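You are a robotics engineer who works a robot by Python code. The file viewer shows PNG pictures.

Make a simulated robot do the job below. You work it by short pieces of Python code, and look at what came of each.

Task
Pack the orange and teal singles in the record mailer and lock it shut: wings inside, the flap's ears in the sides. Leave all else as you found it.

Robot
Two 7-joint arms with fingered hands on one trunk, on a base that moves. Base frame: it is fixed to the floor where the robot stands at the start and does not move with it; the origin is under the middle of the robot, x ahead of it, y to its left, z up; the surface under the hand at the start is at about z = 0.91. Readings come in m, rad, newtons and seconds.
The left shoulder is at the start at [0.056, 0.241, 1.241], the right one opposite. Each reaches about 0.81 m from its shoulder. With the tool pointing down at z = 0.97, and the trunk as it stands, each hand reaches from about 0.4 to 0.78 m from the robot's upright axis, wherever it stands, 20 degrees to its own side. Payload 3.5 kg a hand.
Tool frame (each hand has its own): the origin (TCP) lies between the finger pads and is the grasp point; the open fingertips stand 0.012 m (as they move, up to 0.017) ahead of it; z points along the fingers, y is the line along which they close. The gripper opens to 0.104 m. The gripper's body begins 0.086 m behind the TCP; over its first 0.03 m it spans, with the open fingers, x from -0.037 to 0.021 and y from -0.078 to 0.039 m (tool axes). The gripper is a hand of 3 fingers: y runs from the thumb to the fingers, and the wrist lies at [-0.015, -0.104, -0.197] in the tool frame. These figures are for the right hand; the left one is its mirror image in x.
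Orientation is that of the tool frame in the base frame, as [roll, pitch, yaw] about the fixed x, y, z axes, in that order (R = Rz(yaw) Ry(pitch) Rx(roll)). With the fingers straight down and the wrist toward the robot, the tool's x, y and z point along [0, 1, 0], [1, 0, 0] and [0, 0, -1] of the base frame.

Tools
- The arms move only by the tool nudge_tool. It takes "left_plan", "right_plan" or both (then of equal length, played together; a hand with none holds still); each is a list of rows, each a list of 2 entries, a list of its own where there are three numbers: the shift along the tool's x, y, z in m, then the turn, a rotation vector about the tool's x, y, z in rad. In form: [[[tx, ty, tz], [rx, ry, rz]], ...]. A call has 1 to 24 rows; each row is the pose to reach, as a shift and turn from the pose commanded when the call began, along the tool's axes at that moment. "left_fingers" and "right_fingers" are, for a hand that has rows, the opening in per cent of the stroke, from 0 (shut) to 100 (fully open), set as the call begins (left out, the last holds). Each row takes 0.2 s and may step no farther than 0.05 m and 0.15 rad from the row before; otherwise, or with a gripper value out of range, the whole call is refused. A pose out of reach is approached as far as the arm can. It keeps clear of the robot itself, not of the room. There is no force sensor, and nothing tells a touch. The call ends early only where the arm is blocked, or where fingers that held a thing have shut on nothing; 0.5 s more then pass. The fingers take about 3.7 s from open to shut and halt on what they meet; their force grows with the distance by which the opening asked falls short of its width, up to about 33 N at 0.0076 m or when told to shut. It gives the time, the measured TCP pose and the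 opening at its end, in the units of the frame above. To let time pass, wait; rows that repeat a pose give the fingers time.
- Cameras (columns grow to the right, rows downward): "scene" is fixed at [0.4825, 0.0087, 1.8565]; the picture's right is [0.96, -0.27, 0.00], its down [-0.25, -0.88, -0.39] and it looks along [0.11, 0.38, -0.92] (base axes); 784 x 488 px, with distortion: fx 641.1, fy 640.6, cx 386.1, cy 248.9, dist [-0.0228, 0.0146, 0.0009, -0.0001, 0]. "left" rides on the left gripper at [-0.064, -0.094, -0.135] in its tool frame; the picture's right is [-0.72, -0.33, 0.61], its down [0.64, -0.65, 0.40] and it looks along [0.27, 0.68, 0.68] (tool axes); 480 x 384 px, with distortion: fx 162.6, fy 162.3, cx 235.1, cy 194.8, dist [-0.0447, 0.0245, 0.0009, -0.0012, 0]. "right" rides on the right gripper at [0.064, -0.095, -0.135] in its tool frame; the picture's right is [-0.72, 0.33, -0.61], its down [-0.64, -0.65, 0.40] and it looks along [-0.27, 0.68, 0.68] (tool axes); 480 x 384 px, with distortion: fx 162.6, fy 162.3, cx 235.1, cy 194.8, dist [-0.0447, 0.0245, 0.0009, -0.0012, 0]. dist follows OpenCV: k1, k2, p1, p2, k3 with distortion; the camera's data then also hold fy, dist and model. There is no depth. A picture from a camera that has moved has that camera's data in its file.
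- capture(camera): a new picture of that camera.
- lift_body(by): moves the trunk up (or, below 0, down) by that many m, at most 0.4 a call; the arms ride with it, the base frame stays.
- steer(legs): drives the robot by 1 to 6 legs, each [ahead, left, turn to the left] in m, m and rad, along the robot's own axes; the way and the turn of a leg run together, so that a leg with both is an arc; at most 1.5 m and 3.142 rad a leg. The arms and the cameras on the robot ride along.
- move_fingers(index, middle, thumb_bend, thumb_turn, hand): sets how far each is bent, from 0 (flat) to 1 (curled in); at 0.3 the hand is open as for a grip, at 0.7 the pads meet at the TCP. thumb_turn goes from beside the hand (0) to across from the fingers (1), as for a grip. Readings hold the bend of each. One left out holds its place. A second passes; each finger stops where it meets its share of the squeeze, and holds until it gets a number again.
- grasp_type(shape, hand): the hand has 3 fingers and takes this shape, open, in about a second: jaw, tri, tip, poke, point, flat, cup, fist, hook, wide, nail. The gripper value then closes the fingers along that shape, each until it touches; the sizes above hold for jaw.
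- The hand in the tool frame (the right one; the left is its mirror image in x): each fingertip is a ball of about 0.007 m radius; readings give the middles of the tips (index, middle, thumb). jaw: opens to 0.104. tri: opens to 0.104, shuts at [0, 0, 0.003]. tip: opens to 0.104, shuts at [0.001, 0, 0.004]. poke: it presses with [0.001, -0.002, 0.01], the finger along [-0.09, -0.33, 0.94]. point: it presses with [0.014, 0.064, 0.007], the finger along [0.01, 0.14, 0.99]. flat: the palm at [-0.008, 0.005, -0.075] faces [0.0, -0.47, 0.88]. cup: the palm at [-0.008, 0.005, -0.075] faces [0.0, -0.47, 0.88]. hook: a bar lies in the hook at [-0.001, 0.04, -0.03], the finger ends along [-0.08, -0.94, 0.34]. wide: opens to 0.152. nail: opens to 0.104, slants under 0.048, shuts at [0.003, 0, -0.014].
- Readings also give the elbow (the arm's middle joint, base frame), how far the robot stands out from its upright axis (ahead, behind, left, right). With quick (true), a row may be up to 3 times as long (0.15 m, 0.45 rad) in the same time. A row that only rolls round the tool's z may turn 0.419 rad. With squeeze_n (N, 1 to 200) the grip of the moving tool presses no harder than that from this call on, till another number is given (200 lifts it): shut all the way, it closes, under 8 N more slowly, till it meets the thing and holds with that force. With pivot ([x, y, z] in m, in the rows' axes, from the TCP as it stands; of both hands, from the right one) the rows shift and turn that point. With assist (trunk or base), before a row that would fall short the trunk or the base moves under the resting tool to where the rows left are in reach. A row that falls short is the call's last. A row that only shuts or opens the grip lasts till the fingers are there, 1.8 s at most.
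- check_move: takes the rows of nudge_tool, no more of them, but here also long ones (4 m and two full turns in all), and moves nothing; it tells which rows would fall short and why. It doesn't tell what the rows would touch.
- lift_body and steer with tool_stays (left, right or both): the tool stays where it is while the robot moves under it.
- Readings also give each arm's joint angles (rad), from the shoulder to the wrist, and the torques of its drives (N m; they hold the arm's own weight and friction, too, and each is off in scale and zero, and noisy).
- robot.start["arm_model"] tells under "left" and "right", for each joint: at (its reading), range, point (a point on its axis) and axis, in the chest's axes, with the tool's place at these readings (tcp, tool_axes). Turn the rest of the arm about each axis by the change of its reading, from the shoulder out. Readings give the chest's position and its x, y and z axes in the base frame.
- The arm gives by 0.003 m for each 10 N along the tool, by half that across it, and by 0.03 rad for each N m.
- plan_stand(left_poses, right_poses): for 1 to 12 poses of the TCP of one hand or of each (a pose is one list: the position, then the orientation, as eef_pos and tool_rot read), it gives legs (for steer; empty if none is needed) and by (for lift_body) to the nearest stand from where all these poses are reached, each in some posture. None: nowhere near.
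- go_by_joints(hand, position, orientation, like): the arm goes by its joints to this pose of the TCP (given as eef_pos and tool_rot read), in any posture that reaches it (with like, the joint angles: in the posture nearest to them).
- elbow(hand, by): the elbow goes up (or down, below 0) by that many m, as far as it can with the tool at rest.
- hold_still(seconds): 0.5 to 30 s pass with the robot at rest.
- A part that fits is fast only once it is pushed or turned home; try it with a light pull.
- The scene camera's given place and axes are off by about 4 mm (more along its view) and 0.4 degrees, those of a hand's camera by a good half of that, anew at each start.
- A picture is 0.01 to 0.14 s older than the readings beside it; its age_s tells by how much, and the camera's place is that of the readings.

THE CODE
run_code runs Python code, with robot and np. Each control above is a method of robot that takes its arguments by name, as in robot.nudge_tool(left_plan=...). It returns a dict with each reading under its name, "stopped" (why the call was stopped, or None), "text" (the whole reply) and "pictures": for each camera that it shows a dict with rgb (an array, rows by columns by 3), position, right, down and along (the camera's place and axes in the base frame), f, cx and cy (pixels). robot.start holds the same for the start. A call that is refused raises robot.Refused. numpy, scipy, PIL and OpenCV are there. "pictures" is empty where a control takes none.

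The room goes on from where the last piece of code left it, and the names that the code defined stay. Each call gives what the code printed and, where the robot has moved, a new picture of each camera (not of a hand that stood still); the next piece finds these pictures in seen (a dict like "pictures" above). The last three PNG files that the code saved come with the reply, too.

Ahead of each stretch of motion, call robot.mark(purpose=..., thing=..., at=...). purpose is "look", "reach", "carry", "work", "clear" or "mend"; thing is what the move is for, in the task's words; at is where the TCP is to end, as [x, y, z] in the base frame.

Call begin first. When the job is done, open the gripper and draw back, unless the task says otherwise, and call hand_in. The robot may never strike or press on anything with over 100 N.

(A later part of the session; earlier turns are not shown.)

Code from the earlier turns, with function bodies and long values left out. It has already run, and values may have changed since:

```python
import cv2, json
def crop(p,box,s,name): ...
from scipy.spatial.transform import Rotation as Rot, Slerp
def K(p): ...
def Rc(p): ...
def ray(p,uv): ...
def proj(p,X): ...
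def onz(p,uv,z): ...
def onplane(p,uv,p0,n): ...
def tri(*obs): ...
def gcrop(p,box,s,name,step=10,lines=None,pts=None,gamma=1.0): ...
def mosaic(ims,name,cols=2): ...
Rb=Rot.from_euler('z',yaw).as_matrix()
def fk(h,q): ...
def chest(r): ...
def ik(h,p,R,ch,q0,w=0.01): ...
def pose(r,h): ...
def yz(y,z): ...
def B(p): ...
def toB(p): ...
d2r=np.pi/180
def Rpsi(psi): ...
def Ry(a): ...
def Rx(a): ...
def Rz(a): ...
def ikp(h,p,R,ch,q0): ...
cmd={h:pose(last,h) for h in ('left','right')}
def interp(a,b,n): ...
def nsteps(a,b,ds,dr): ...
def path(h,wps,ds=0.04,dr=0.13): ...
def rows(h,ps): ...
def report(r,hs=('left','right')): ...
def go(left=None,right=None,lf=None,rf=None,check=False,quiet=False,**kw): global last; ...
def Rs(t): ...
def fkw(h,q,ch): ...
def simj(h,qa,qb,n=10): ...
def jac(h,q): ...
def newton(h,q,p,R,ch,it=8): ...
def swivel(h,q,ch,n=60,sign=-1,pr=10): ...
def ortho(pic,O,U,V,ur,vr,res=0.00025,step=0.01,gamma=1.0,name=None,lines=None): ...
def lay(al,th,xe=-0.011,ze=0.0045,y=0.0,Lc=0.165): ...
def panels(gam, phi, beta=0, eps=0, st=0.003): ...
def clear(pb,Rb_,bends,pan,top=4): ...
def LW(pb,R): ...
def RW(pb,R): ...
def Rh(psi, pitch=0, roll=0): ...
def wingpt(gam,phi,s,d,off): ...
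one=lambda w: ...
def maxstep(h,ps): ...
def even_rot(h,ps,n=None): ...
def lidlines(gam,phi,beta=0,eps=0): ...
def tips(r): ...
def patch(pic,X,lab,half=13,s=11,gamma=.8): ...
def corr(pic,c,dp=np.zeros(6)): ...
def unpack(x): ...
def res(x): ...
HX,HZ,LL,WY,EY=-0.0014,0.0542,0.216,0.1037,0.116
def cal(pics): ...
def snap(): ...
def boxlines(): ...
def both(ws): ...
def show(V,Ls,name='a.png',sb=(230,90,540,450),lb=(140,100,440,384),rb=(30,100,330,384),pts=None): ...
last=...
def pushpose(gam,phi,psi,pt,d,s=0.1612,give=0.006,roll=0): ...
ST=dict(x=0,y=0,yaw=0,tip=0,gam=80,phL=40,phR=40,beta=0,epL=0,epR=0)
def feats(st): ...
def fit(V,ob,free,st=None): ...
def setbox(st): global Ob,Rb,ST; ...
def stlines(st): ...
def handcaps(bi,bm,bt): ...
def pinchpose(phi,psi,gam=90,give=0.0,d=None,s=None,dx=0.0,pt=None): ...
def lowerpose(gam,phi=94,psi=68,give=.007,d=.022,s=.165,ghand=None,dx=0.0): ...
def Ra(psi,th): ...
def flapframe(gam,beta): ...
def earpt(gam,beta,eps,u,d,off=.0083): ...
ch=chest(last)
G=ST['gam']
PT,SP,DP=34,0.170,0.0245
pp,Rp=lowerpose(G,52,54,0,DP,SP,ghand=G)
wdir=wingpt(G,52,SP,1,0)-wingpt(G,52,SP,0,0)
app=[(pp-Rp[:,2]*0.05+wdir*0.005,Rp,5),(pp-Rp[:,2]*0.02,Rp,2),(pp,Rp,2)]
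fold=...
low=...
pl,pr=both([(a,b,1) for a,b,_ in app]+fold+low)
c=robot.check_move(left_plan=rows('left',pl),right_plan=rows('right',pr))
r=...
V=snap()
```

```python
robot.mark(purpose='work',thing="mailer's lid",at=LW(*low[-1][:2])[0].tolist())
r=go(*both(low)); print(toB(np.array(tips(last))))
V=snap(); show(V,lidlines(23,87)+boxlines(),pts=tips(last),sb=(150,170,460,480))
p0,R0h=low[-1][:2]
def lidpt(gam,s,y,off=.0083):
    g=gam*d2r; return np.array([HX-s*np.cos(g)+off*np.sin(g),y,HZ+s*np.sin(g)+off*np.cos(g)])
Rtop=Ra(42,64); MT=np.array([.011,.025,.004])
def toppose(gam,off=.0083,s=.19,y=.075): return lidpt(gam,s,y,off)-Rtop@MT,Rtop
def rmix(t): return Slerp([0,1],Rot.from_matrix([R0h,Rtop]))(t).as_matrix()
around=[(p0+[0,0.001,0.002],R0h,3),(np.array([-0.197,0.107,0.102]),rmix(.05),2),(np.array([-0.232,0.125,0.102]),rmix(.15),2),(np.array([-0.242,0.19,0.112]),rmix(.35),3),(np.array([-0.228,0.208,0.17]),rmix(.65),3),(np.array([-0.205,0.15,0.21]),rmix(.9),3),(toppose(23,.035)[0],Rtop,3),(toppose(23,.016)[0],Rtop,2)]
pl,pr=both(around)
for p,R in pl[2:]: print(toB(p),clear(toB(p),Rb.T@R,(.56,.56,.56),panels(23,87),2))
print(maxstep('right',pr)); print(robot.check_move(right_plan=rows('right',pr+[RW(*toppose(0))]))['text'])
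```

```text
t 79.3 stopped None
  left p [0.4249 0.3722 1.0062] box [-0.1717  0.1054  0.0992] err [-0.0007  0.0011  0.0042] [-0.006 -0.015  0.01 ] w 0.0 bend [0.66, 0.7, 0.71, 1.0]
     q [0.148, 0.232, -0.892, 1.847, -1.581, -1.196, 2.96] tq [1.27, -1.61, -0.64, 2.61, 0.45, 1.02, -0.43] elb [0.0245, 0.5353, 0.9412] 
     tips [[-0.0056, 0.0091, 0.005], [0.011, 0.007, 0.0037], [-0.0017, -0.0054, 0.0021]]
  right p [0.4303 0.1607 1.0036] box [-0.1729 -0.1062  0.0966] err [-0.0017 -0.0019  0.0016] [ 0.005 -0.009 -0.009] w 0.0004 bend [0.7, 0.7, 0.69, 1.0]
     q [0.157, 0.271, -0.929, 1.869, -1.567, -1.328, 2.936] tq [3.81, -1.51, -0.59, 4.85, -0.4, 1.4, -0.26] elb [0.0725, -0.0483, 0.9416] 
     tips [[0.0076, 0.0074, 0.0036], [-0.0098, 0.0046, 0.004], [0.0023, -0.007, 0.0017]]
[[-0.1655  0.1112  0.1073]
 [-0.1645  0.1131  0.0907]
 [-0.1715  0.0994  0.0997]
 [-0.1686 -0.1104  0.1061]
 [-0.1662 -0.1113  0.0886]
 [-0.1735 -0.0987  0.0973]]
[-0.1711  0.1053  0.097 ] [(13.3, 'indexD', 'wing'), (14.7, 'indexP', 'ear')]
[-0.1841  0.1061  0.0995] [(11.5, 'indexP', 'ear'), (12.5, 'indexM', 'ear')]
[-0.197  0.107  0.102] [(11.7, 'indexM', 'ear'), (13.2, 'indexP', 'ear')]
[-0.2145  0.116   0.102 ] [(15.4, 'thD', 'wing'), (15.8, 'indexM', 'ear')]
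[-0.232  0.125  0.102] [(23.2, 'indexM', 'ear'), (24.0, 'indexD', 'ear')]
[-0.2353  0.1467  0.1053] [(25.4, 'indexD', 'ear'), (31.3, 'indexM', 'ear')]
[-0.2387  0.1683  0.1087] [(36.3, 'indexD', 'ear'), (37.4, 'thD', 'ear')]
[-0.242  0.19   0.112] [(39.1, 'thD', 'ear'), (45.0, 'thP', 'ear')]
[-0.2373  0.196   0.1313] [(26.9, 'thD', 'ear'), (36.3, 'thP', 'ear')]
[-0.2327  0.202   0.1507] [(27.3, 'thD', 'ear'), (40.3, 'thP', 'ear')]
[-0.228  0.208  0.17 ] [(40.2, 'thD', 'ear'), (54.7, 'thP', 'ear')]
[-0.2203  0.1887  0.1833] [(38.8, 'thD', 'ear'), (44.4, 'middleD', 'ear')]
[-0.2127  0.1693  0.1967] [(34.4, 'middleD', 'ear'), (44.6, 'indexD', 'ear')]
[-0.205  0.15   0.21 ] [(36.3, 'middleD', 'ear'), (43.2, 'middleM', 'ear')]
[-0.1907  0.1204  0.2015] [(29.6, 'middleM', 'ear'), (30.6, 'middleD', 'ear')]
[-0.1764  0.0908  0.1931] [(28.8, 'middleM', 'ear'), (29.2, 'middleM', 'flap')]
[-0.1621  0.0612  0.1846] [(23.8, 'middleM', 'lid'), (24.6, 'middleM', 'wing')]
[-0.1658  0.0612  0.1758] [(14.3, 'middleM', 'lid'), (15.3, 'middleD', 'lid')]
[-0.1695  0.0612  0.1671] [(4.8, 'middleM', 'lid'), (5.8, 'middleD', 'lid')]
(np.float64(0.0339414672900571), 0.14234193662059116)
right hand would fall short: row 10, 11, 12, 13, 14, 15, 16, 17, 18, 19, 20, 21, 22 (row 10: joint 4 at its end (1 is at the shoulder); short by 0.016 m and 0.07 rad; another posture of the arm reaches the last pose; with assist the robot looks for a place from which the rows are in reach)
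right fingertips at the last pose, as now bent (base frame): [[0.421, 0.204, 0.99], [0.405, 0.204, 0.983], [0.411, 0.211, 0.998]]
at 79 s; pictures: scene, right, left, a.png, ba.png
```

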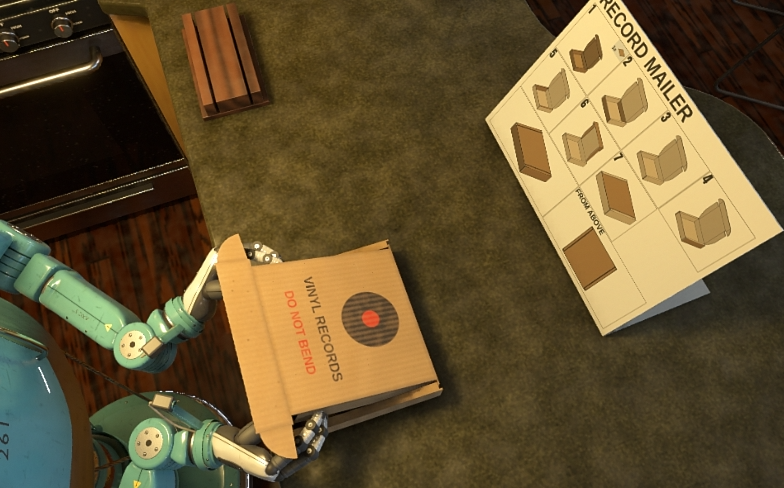

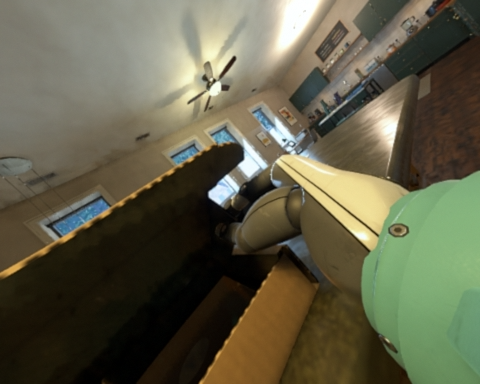

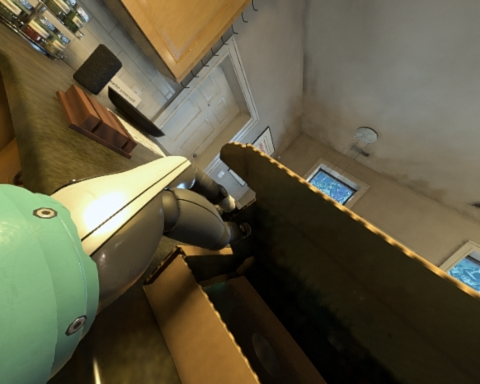

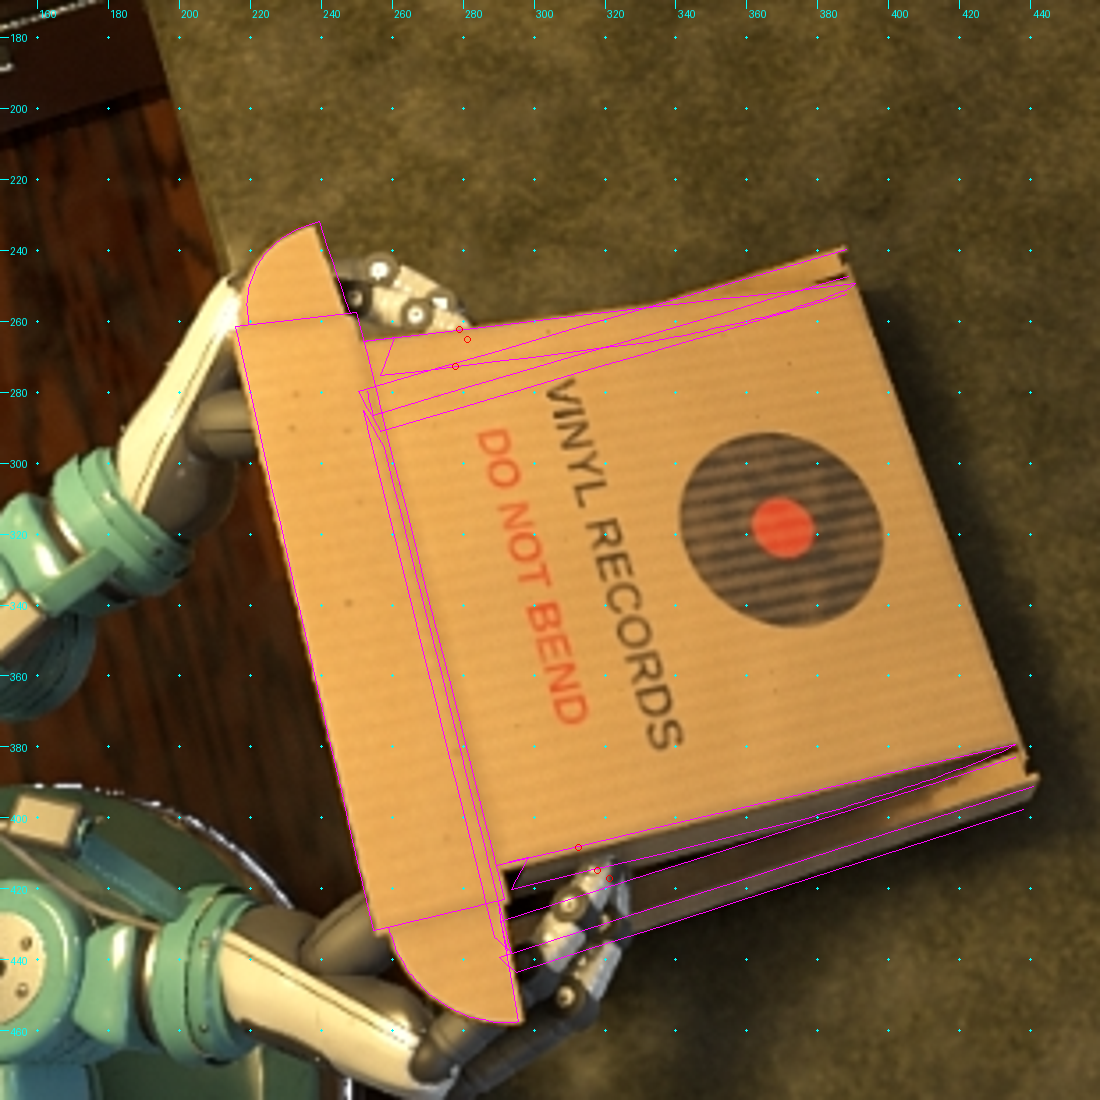

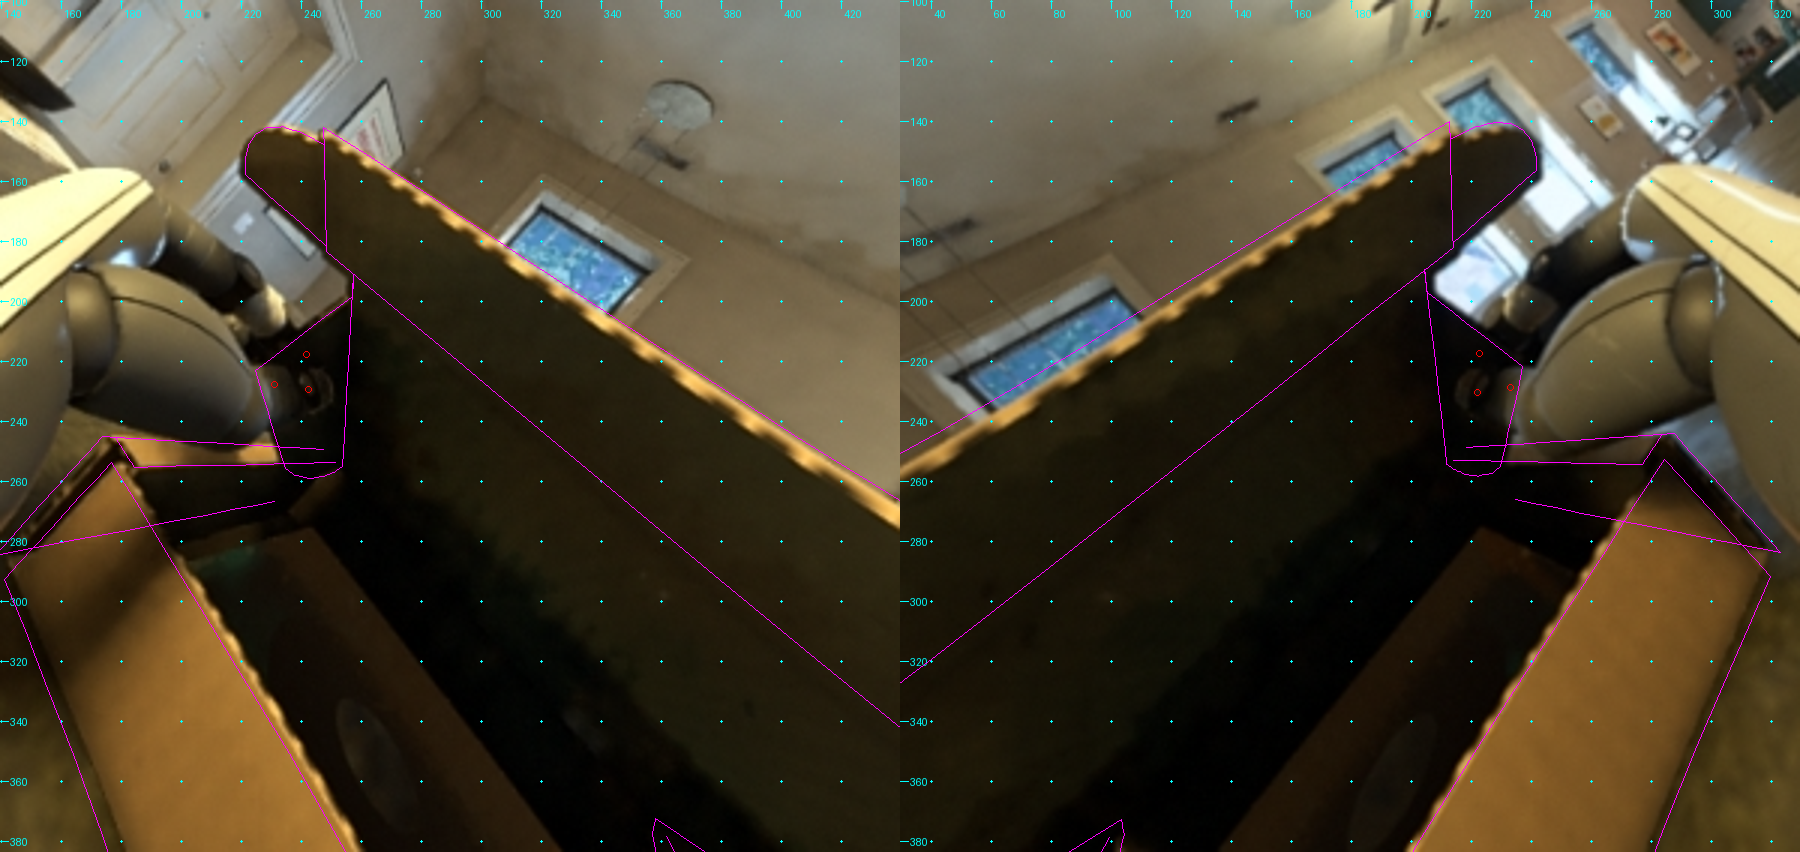

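```python
Rtop=Ra(35,60)
def toppose(gam,off=.0083,s=.185,y=.07): return lidpt(gam,s,y,off)-Rtop@MT,Rtop
around=[(p0+[0,0.001,0.002],R0h,3),(np.array([-0.197,0.107,0.101]),rmix(.05),2),(np.array([-0.226,0.127,0.10]),Ra(58,0),2),(np.array([-0.218,0.18,0.106]),Ra(40,8),3),(np.array([-0.175,0.205,0.14]),Ra(28,28),3),(np.array([-0.155,0.16,0.185]),Ra(28,48),3),(toppose(23,.035)[0],Rtop,3),(toppose(23,.014)[0],Rtop,2)]
pl,pr=both(around)
for p,R in pl[2:]: print(toB(p),clear(toB(p),Rb.T@R,(.56,.56,.56),panels(23,87),2))
print(maxstep('right',pr)); print(robot.check_move(right_plan=rows('right',pr+[RW(*toppose(0))]))['text'])
```

```text
[-0.1711  0.1053  0.097 ] [(13.3, 'indexD', 'wing'), (14.7, 'indexP', 'ear')]
[-0.1841  0.1061  0.099 ] [(12.0, 'indexP', 'ear'), (13.0, 'indexM', 'ear')]
[-0.197  0.107  0.101] [(12.7, 'indexM', 'ear'), (14.1, 'indexP', 'ear')]
[-0.2115  0.117   0.1005] [(14.0, 'thD', 'wing'), (17.8, 'indexM', 'ear')]
[-0.226  0.127  0.1  ] [(24.7, 'indexM', 'ear'), (25.4, 'indexD', 'ear')]
[-0.2233  0.1447  0.102 ] [(24.5, 'indexD', 'ear'), (27.2, 'indexM', 'ear')]
[-0.2207  0.1623  0.104 ] [(29.0, 'indexD', 'ear'), (35.7, 'thD', 'ear')]
[-0.218  0.18   0.106] [(33.6, 'thD', 'ear'), (38.9, 'indexD', 'ear')]
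[-0.2037  0.1883  0.1173] [(19.0, 'thD', 'ear'), (28.6, 'thP', 'ear')]
[-0.1893  0.1967  0.1287] [(14.0, 'thD', 'ear'), (27.5, 'thP', 'ear')]
[-0.175  0.205  0.14 ] [(25.9, 'thD', 'ear'), (37.9, 'thP', 'ear')]
[-0.1683  0.19    0.155 ] [(27.6, 'thD', 'ear'), (37.6, 'thP', 'ear')]
[-0.1617  0.175   0.17  ] [(42.2, 'thD', 'ear'), (49.1, 'thP', 'ear')]
[-0.155  0.16   0.185] [(51.8, 'middleD', 'ear'), (58.3, 'middleM', 'ear')]
[-0.1566  0.1263  0.1846] [(41.4, 'middleD', 'wing'), (42.5, 'middleD', 'lid')]
[-0.1583  0.0926  0.1843] [(27.4, 'middleD', 'wing'), (27.7, 'middleD', 'lid')]
[-0.1599  0.0589  0.1839] [(22.2, 'middleM', 'lid'), (23.2, 'middleD', 'lid')]
[-0.164   0.0589  0.1743] [(11.7, 'middleM', 'lid'), (12.7, 'middleD', 'lid')]
[-0.1681  0.0589  0.1646] [(1.2, 'middleM', 'lid'), (2.2, 'middleD', 'lid')]
(np.float64(0.03372872394494347), 0.15203388235147974)
every row is in reach
right fingertips at the last pose, as now bent (base frame): [[0.424, 0.207, 0.991], [0.408, 0.208, 0.984], [0.413, 0.213, 1.0]]
at 79 s; pictures: scene
```

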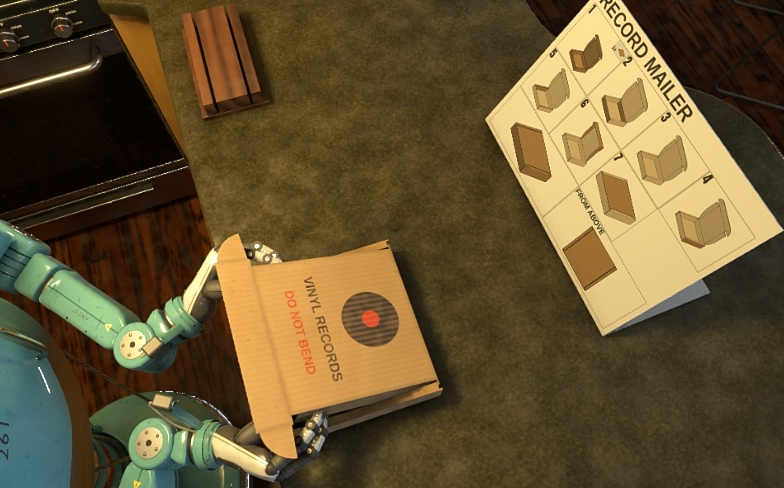

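```python
around[4]=(around[4][0],around[4][1],4)
pl,pr=both(around); print(maxstep('right',pr))
robot.mark(purpose='reach',thing="mailer's lid",at=pr[-1][0].tolist())
r=go(None,pr,rf=35)
V=snap(); show(V,lidlines(23,87)+boxlines(),pts=tips(last),sb=(150,170,460,480),lb=(100,60,420,384),rb=(50,60,370,384))
```

```text
(np.float64(0.03372872394494347), 0.15203388235147974)
Traceback (most recent call last):
  File "code63", line 5, in <module>
    r=go(None,pr,rf=35)
  File "code10", line 40, in go
    r=robot.nudge_tool(**a,**kw); last=r
Refused: row 6 steps farther than a row can; nothing moved
at 79 s; pictures: scene
```

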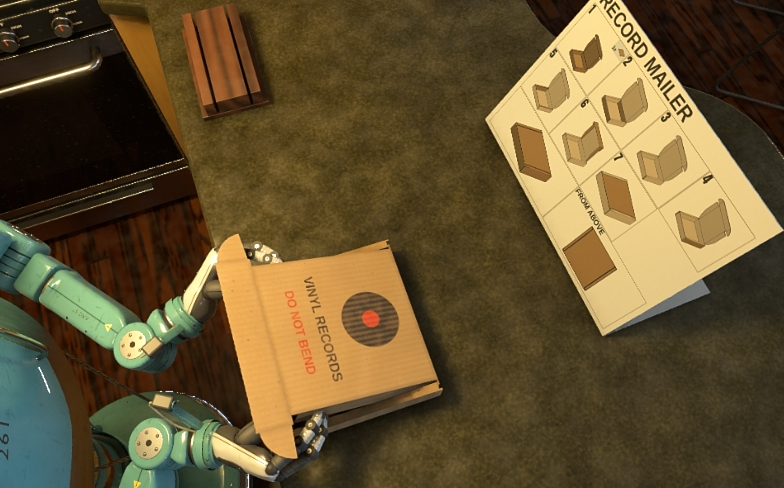

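```python
around[2]=(around[2][0],around[2][1],3)
pl,pr=both(around); print(maxstep('right',pr))
r=go(None,pr,rf=35)
V=snap(); show(V,lidlines(23,87)+boxlines(),pts=tips(last),sb=(150,170,460,480),lb=(100,60,420,384),rb=(50,60,370,384))
```

```text
(np.float64(0.03372872394494347), 0.11635528346628887)
t 85.3 stopped None
  right p [0.4342 0.2079 1.0709] box [-0.1675 -0.0591  0.1639] err [ 0.0006 -0.0001 -0.0007] [0.001 0.001 0.001] w 0.0357 bend [0.55, 0.56, 0.56, 1.0]
     q [1.047, 0.625, -0.862, 2.238, 0.888, -1.66, 2.763] tq [10.39, 1.86, 4.86, 2.3, -0.46, 0.5, -0.05] elb [0.2619, -0.1341, 1.1009] 
     tips [[0.0049, 0.0255, 0.0044], [-0.0119, 0.0261, 0.0038], [0.0004, -0.0254, 0.0029]]
at 85 s; pictures: scene, right, a.png, ba.png
```

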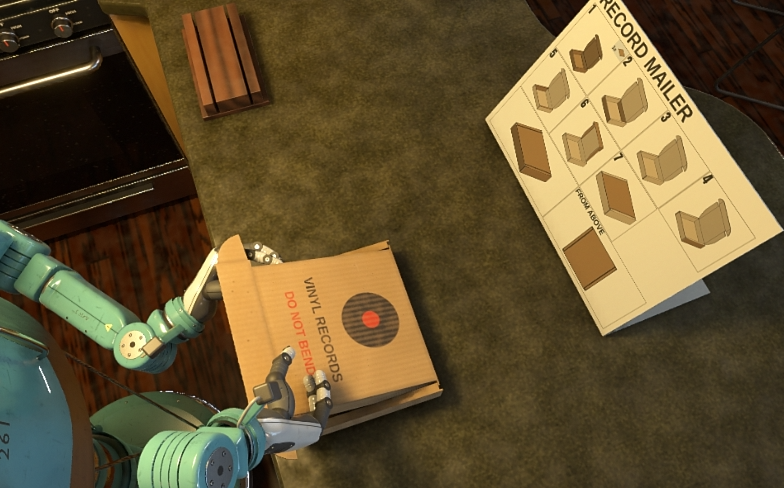

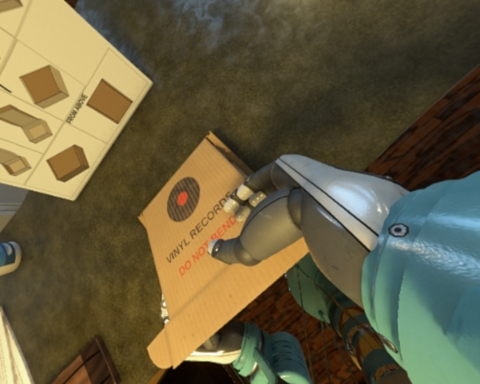

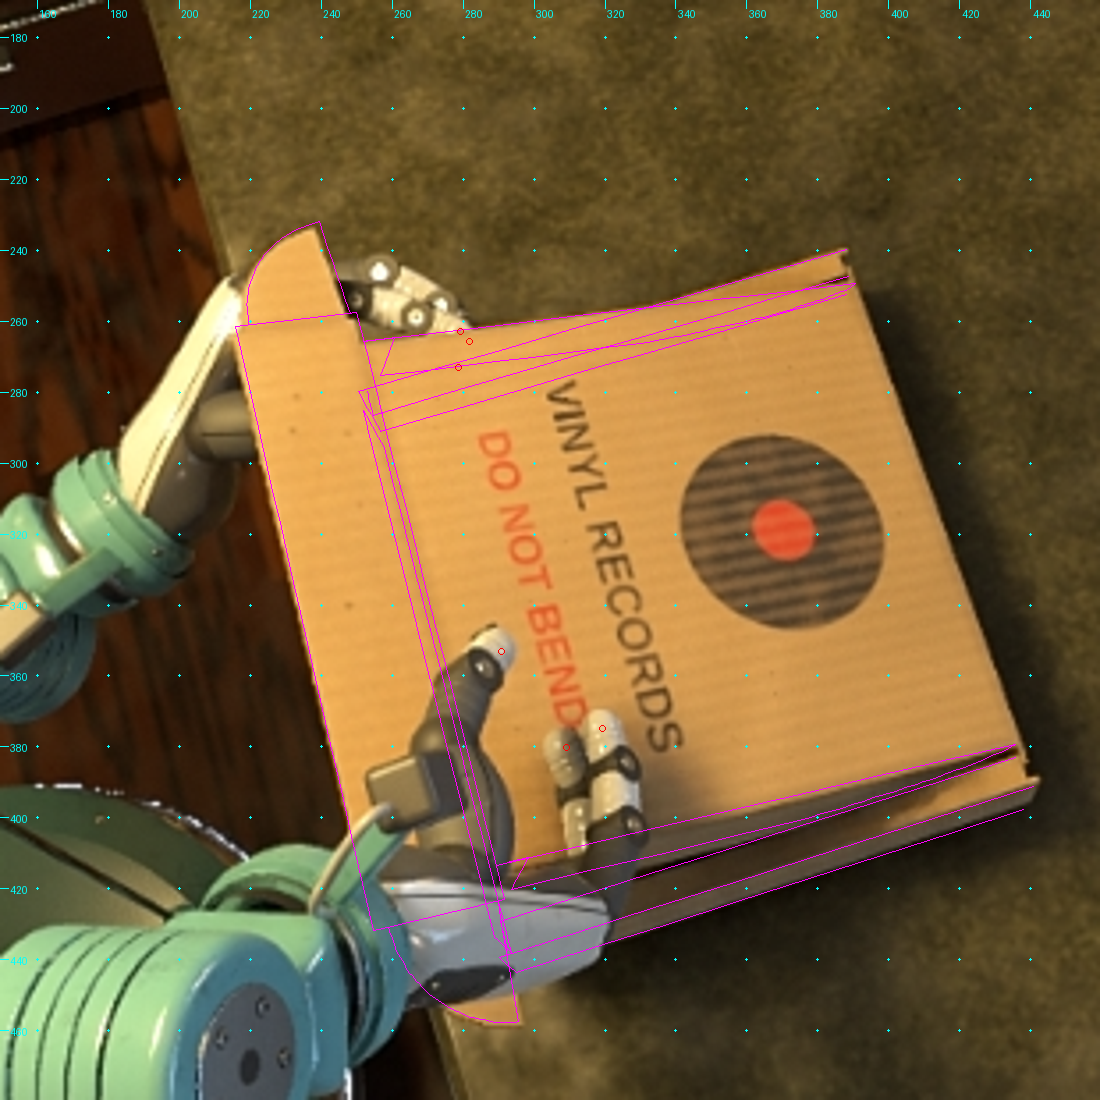

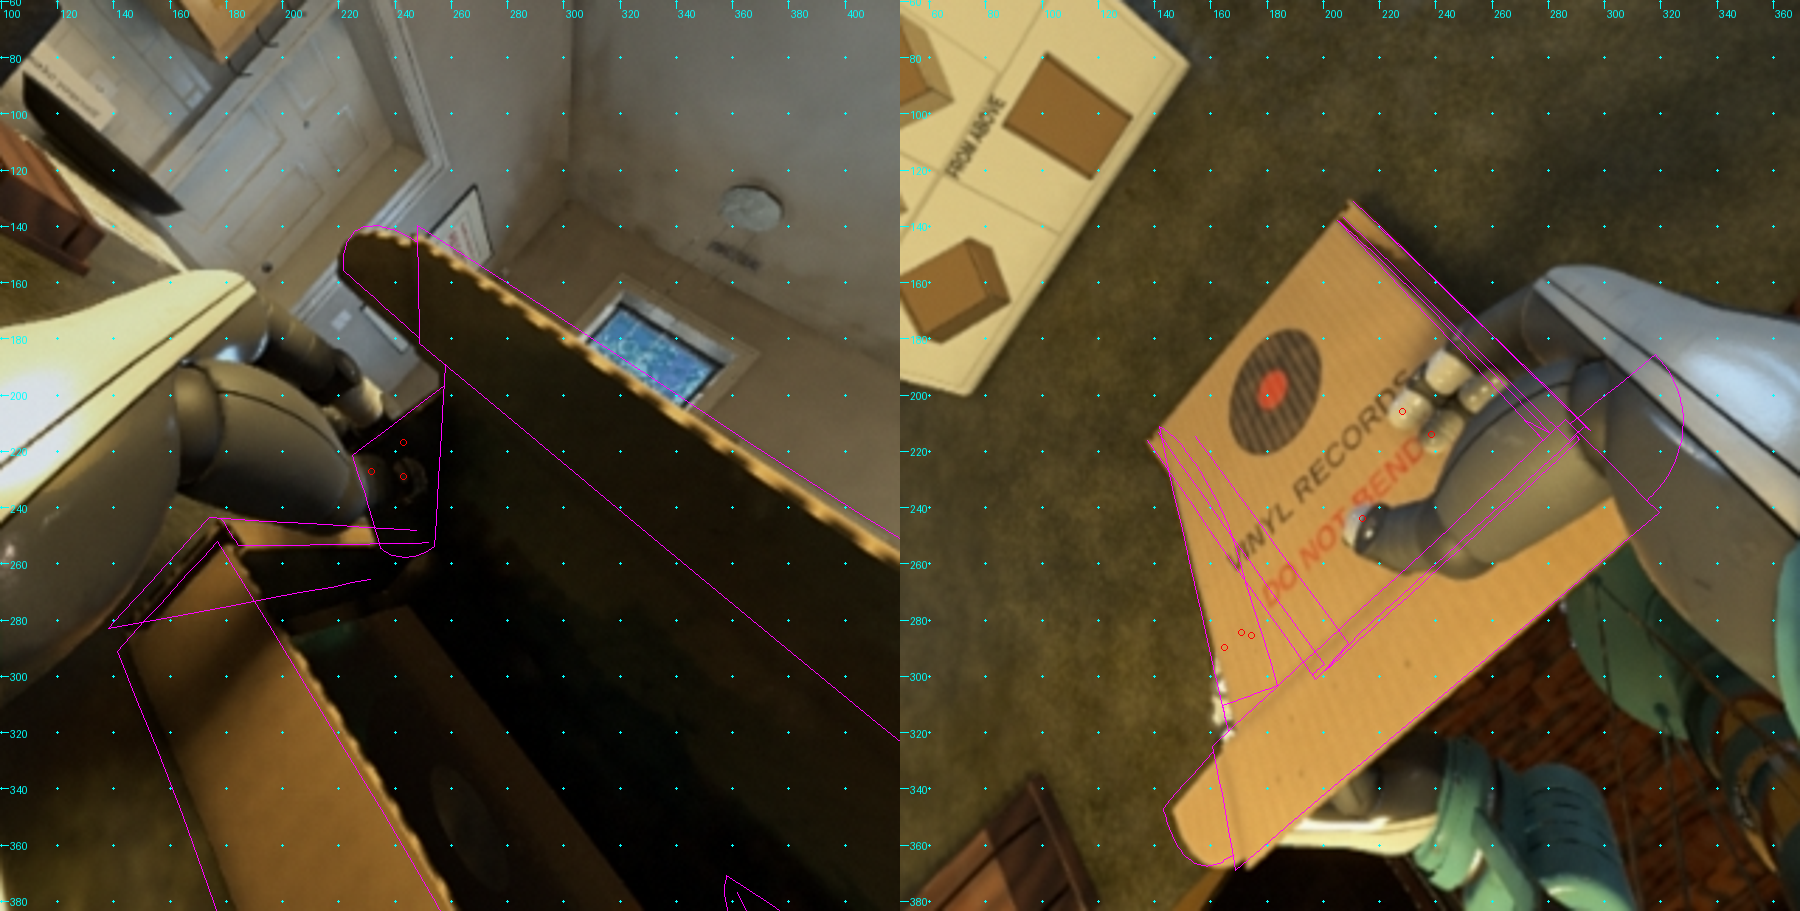

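```python
wl=around[:3]+[(np.array([-0.222,0.19,0.104]),Ra(40,8),3),(np.array([-0.222,0.212,0.104]),Ra(38,16),2),(np.array([-0.225,0.212,0.10]),Ra(36,30),7)]
pl=both(wl)[0]
wr=[(*toppose(23,.013),2),(*toppose(23,.013),9)]+[(*toppose(g,o),1) for g,o in [(22,.012),(20,.011),(17,.010),(14,.009),(11,.008),(8,.007),(5,.0065),(2,.006),(0,.006)]]
pr=both(wr)[1]
print(maxstep('left',pl)); c=robot.check_move(left_plan=rows('left',pl),right_plan=rows('right',pr)); print(c['text'])
if 'every row' in c['text']:
    robot.mark(purpose='work',thing="mailer's lid",at=pr[-1][0].tolist())
    r=go(pl,pr,lf=35); print(toB(np.array(tips(last))))
    V=snap(); show(V,lidlines(0,87)+boxlines(),pts=tips(last),sb=(150,170,460,480),lb=(160,100,440,384),rb=(80,100,360,384))
```

```text
(np.float64(0.021084486134491313), 0.11451875074039035)
every row is in reach
left fingertips at the last pose, as now bent (base frame): [[0.38, 0.478, 1.008], [0.369, 0.477, 0.993], [0.367, 0.472, 1.01]]
right fingertips at the last pose, as now bent (base frame): [[0.43, 0.197, 0.976], [0.416, 0.196, 0.967], [0.403, 0.224, 1.009]]
t 91.1 stopped None
  left p [0.3666 0.4766 1.0079] box [-0.2268  0.2115  0.1009] err [-0.0018 -0.0005  0.0009] [-0.     0.002  0.005] w 0.0362 bend [0.56, 0.56, 0.56, 1.0]
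     q [-0.047, 1.197, -0.361, 2.456, 0.171, -0.714, 2.656] tq [4.61, 6.23, 4.8, 2.78, -0.45, 0.34, -0.11] elb [-0.0162, 0.762, 1.1158] 
     tips [[-0.0055, 0.0255, 0.0039], [0.0112, 0.0262, 0.0039], [-0.0001, -0.026, 0.0028]]
  right p [0.4128 0.2061 0.9959] box [-0.1889 -0.0602  0.0889] err [-0.0006 -0.0013  0.0035] [-0.009 -0.009  0.   ] w 0.0345 bend [0.55, 0.59, 0.56, 1.0]
     q [0.85, 0.681, -0.96, 2.274, 0.674, -1.511, 2.765] tq [5.88, 1.05, 1.02, 1.81, 0.7, -0.32, 0.0] elb [0.23, -0.1497, 1.0653] 
     tips [[0.0049, 0.0255, 0.0044], [-0.0095, 0.0216, 0.0039], [0.0004, -0.0254, 0.0029]]
[[-0.2043  0.2235  0.0942]
 [-0.2122  0.2239  0.0794]
 [-0.2434  0.1939  0.1107]
 [-0.1729 -0.0714  0.0713]
 [-0.187  -0.0696  0.067 ]
 [-0.1983 -0.0432  0.1054]]
at 91 s; pictures: scene, right, left, a.png, ba.png
```

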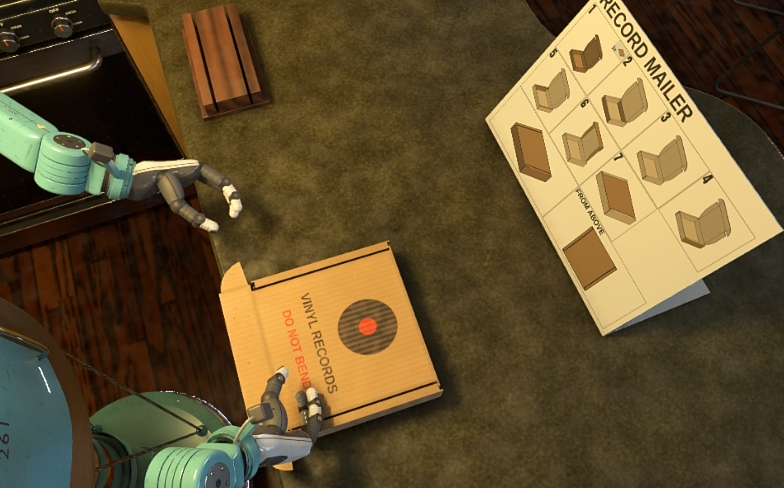

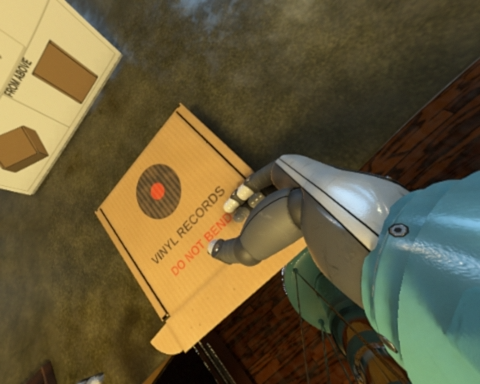

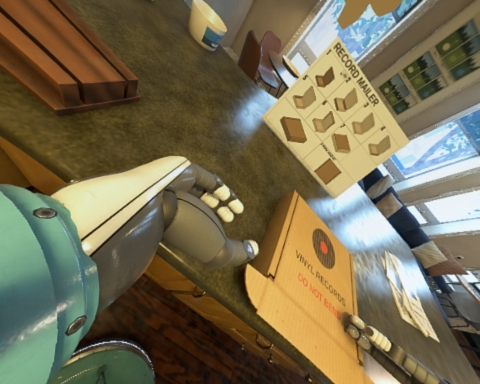

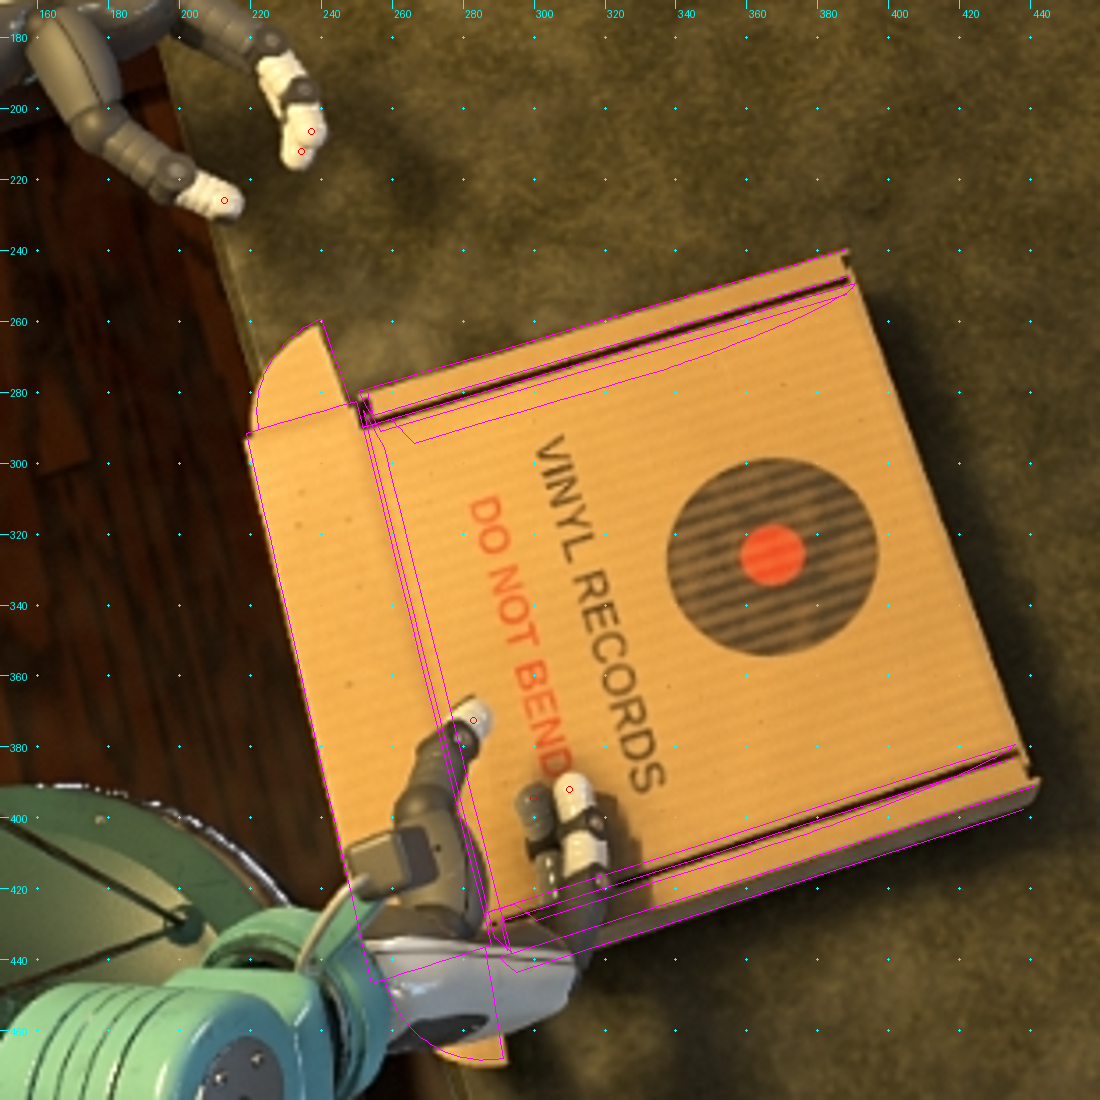

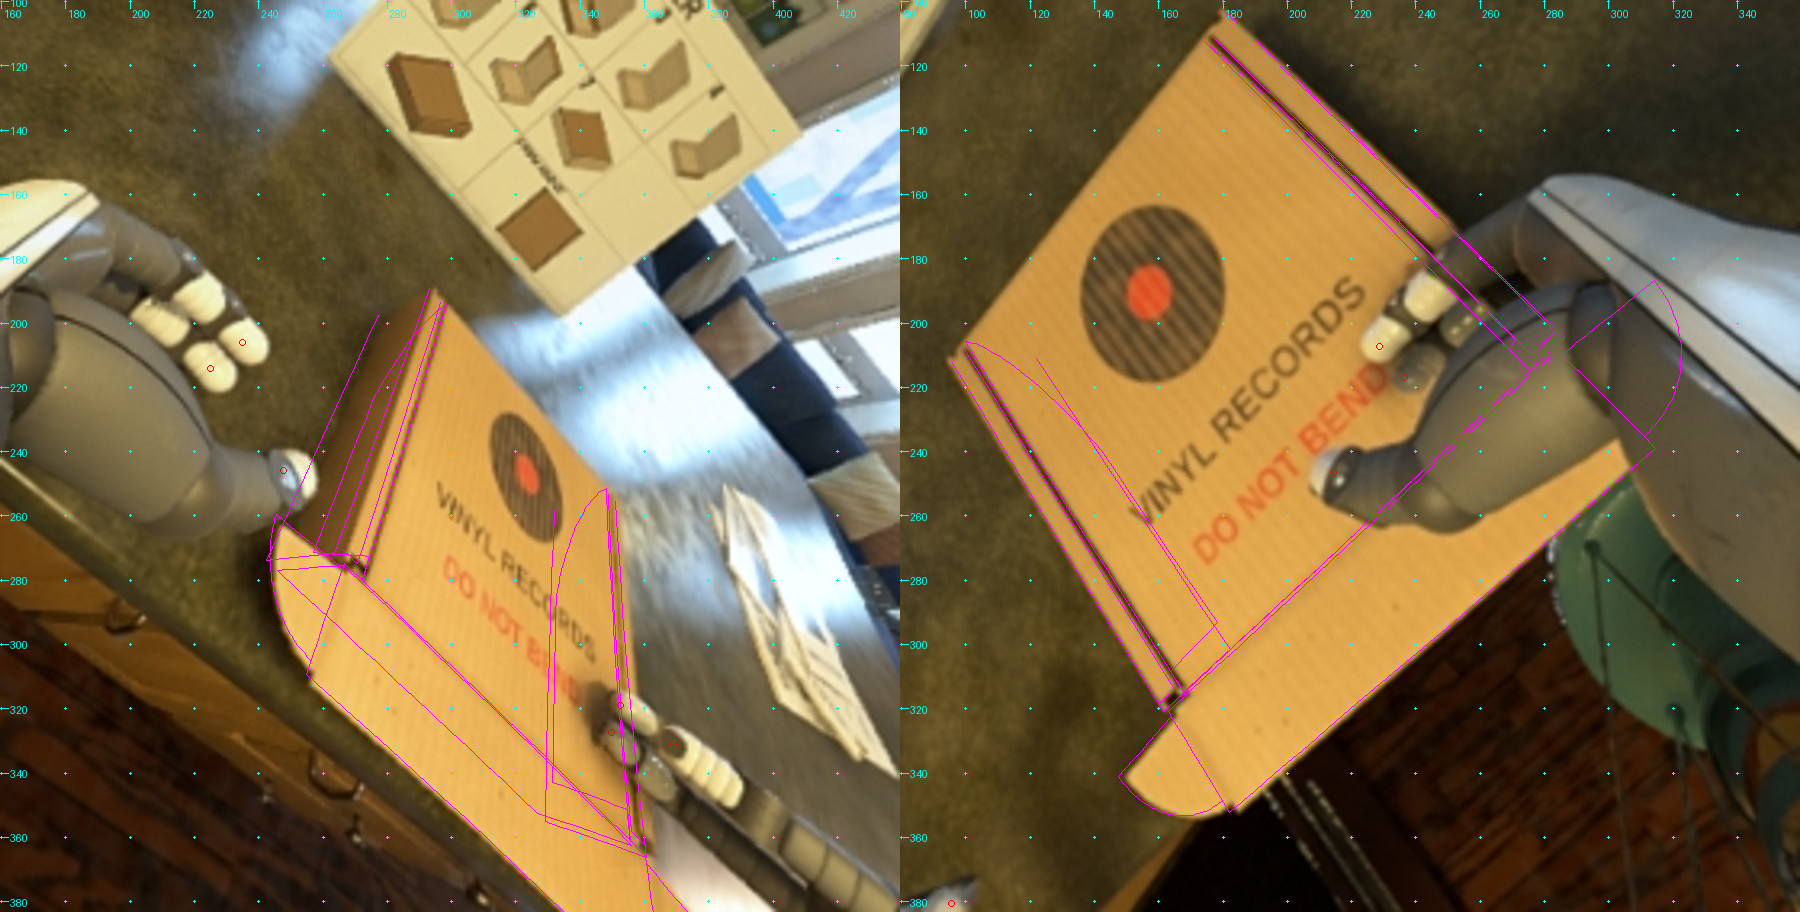

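```python
V14=V
robot.mark(purpose='reach',thing="flap's ears",at=B([-0.24,-0.125,0.085]).tolist())
r=go(None,both([(*toppose(0,.020),2)])[1])
Va=snap()
r=robot.lift_body(by=0.10,tool_stays='both'); last=r; report(r)
V=snap()
mosaic([gcrop(v['left'],(235,235,315,325),7,None,lines=lidlines(0,87)+boxlines()) for v in (V14,Va,V)]+[gcrop(v['scene'],(210,245,290,335),7,None,lines=lidlines(0,87)+boxlines()) for v in (V14,Va,V)],'a.png',3)
```

```text
t 92.0 stopped None
  right p [0.412  0.2077 1.0076] box [-0.1897 -0.0586  0.1006] err [-0.0014  0.0003  0.0012] [-0.001  0.001 -0.002] w 0.0365 bend [0.55, 0.54, 0.56, 1.0]
     q [0.871, 0.67, -0.941, 2.286, 0.709, -1.543, 2.772] tq [9.74, 1.27, 4.61, 2.36, -0.37, 0.51, -0.03] elb [0.2335, -0.1494, 1.0694] 
     tips [[0.0049, 0.0255, 0.0044], [-0.0119, 0.0272, 0.0037], [0.0004, -0.0254, 0.0029]]
t 94.1 stopped None
  left p [0.3675 0.475  1.007 ] box [-0.226   0.2099  0.1   ] err [-0.0009 -0.0021 -0.    ] [-0.     0.003  0.001] w 0.0362 bend [0.56, 0.56, 0.56, 1.0]
     q [-0.082, 0.958, -0.517, 2.128, 0.003, -0.501, 2.557] tq [4.15, 6.39, 5.14, 4.28, -0.33, 0.41, -0.01] elb [-0.041, 0.7199, 1.1514] 
     tips [[-0.0055, 0.0255, 0.0039], [0.0112, 0.0262, 0.0039], [-0.0001, -0.026, 0.0028]]
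  right p [0.4122 0.2078 1.0057] box [-0.1895 -0.0585  0.0987] err [-0.0012  0.0004 -0.0007] [-0.002 -0.     0.   ] w 0.0356 bend [0.55, 0.56, 0.56, 1.0]
     q [0.677, 0.672, -1.068, 2.056, 0.524, -1.236, 2.709] tq [9.74, 1.8, 4.49, 3.87, -0.33, 0.38, 0.06] elb [0.1854, -0.1468, 1.1436] 
     tips [[0.0049, 0.0255, 0.0044], [-0.0104, 0.0263, 0.0043], [0.0004, -0.0254, 0.0029]]
at 94 s; pictures: scene, right, a.png
```

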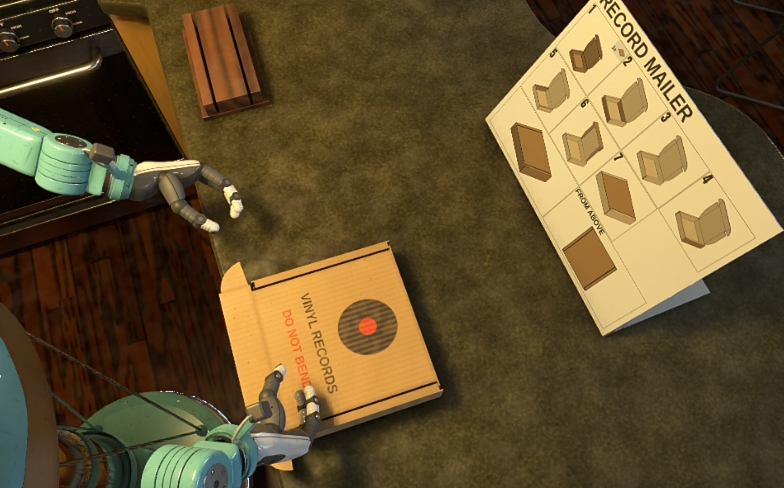

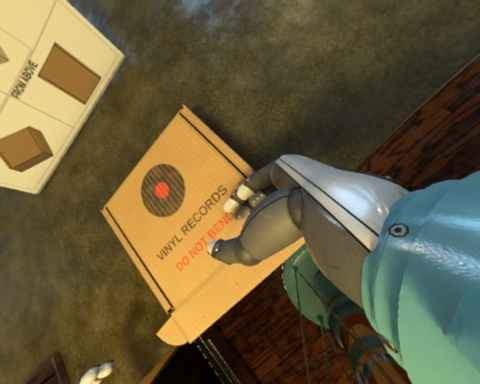

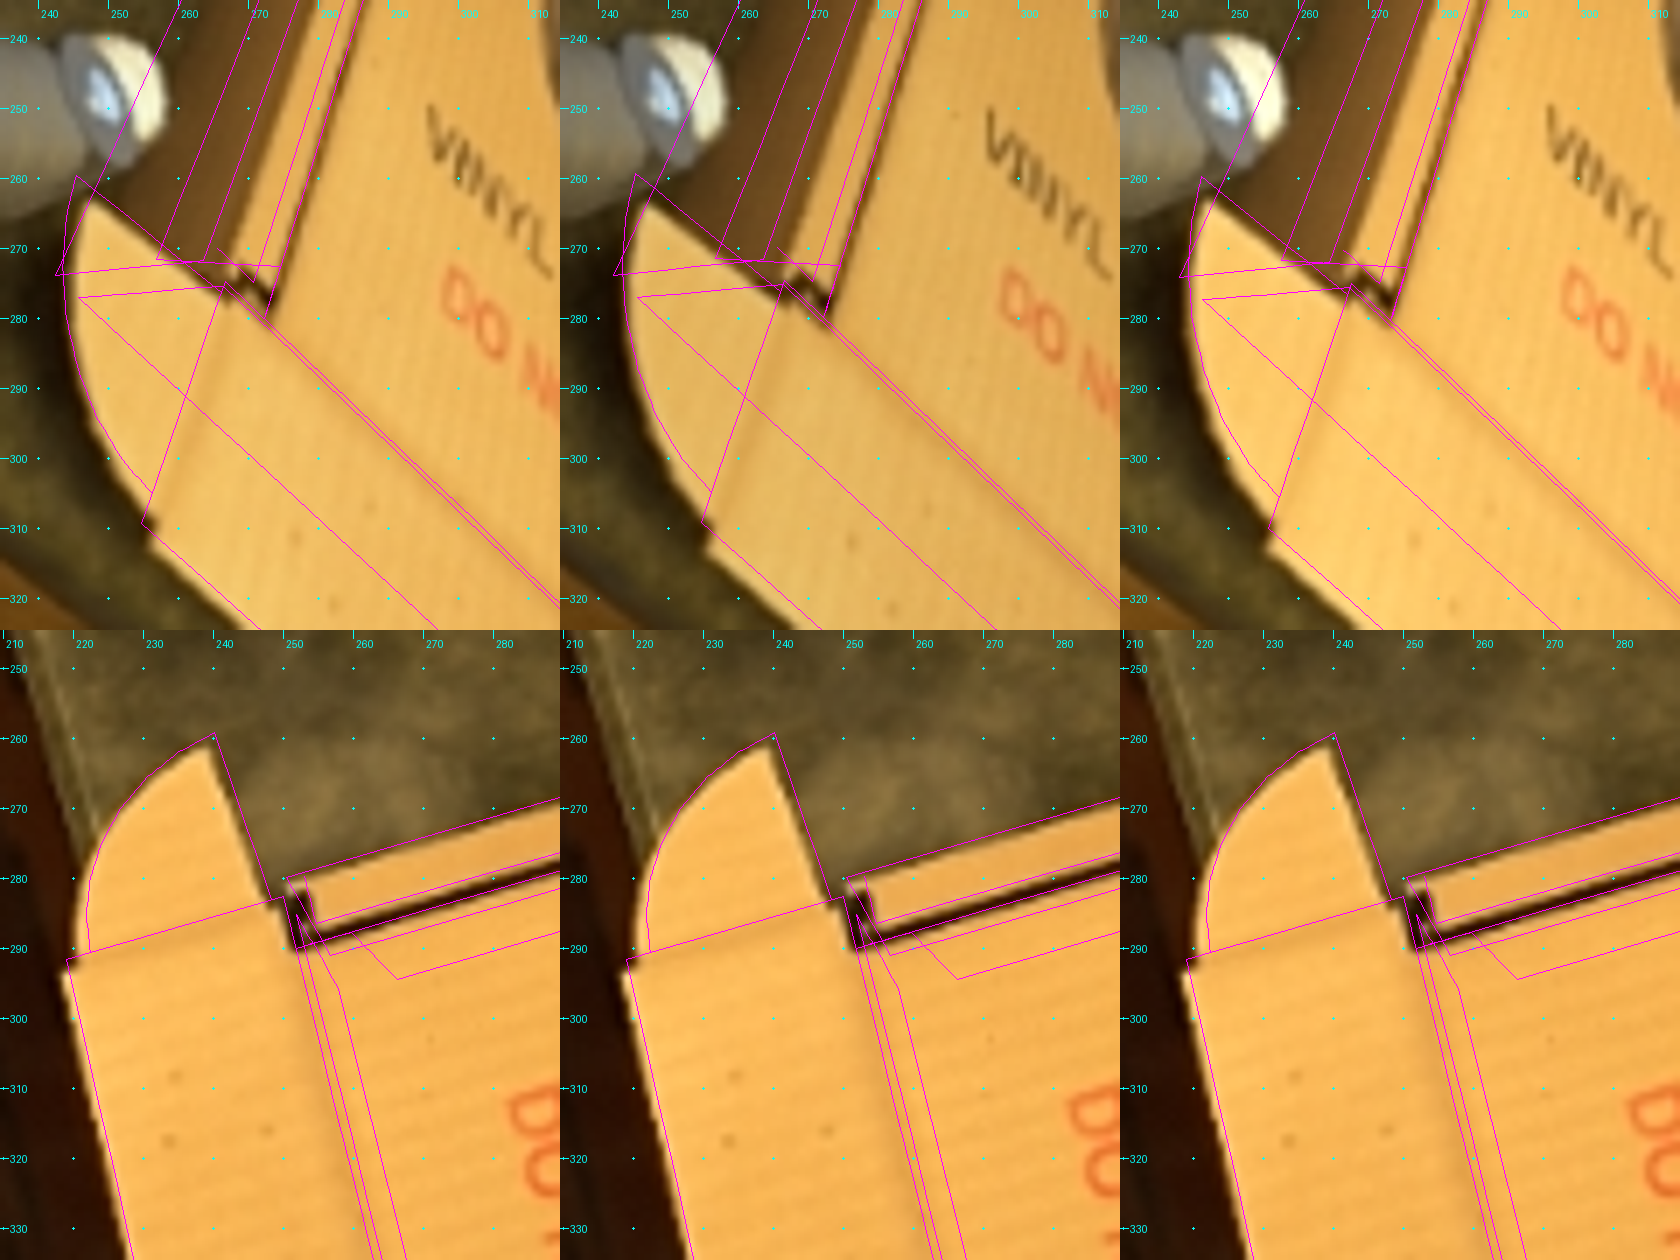

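```python
V15=V
def samp(pic,X):
    q=proj(pic,X.reshape(-1,3)).astype(np.float32).reshape(X.shape[0],X.shape[1],2)
    return cv2.remap(pic['rgb'].astype(np.float32),q[...,0],q[...,1],cv2.INTER_CUBIC)
def gapfit(pic,xs=(-.02,-.05,-.08,-.11,-.14),z=.0535,sides=(1,-1)):
    out=[]
    for sg in sides:
        for x in xs:
            ys=np.arange(.098,.116,.0001); X=np.array([[[xx,sg*y,z] for y in ys] for xx in np.linspace(x-.01,x+.01,21)])
            a=samp(pic,B(X))[...,0].mean(0); w=np.clip((a.max()+a.min())/2-a,0,None)
            out.append((sg,x,float((w*ys).sum()/w.sum())))
    return np.array(out)
for c in ('scene','right'): print(c); print(gapfit(V[c]).T)
ex,ey,ez=Rb.T
mosaic([ortho(V[c],B([0,0,.0545]),-ey,-ex,(-.17,.17),(.19,.28),0.00025,0.01) for c in ('scene','right','left')],'a.png',1)
```

```text
scene
[[ 1.      1.      1.      1.      1.     -1.     -1.     -1.     -1.     -1.    ]
 [-0.02   -0.05   -0.08   -0.11   -0.14   -0.02   -0.05   -0.08   -0.11   -0.14  ]
 [ 0.1065  0.1062  0.1059  0.1056  0.1053  0.1071  0.1074  0.1077  0.108   0.1083]]
right
[[ 1.      1.      1.      1.      1.     -1.     -1.     -1.     -1.     -1.    ]
 [-0.02   -0.05   -0.08   -0.11   -0.14   -0.02   -0.05   -0.08   -0.11   -0.14  ]
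 [ 0.1064  0.106   0.1056  0.105   0.1046  0.107   0.1073  0.1076  0.1079  0.1082]]
at 94 s; pictures: a.png
```

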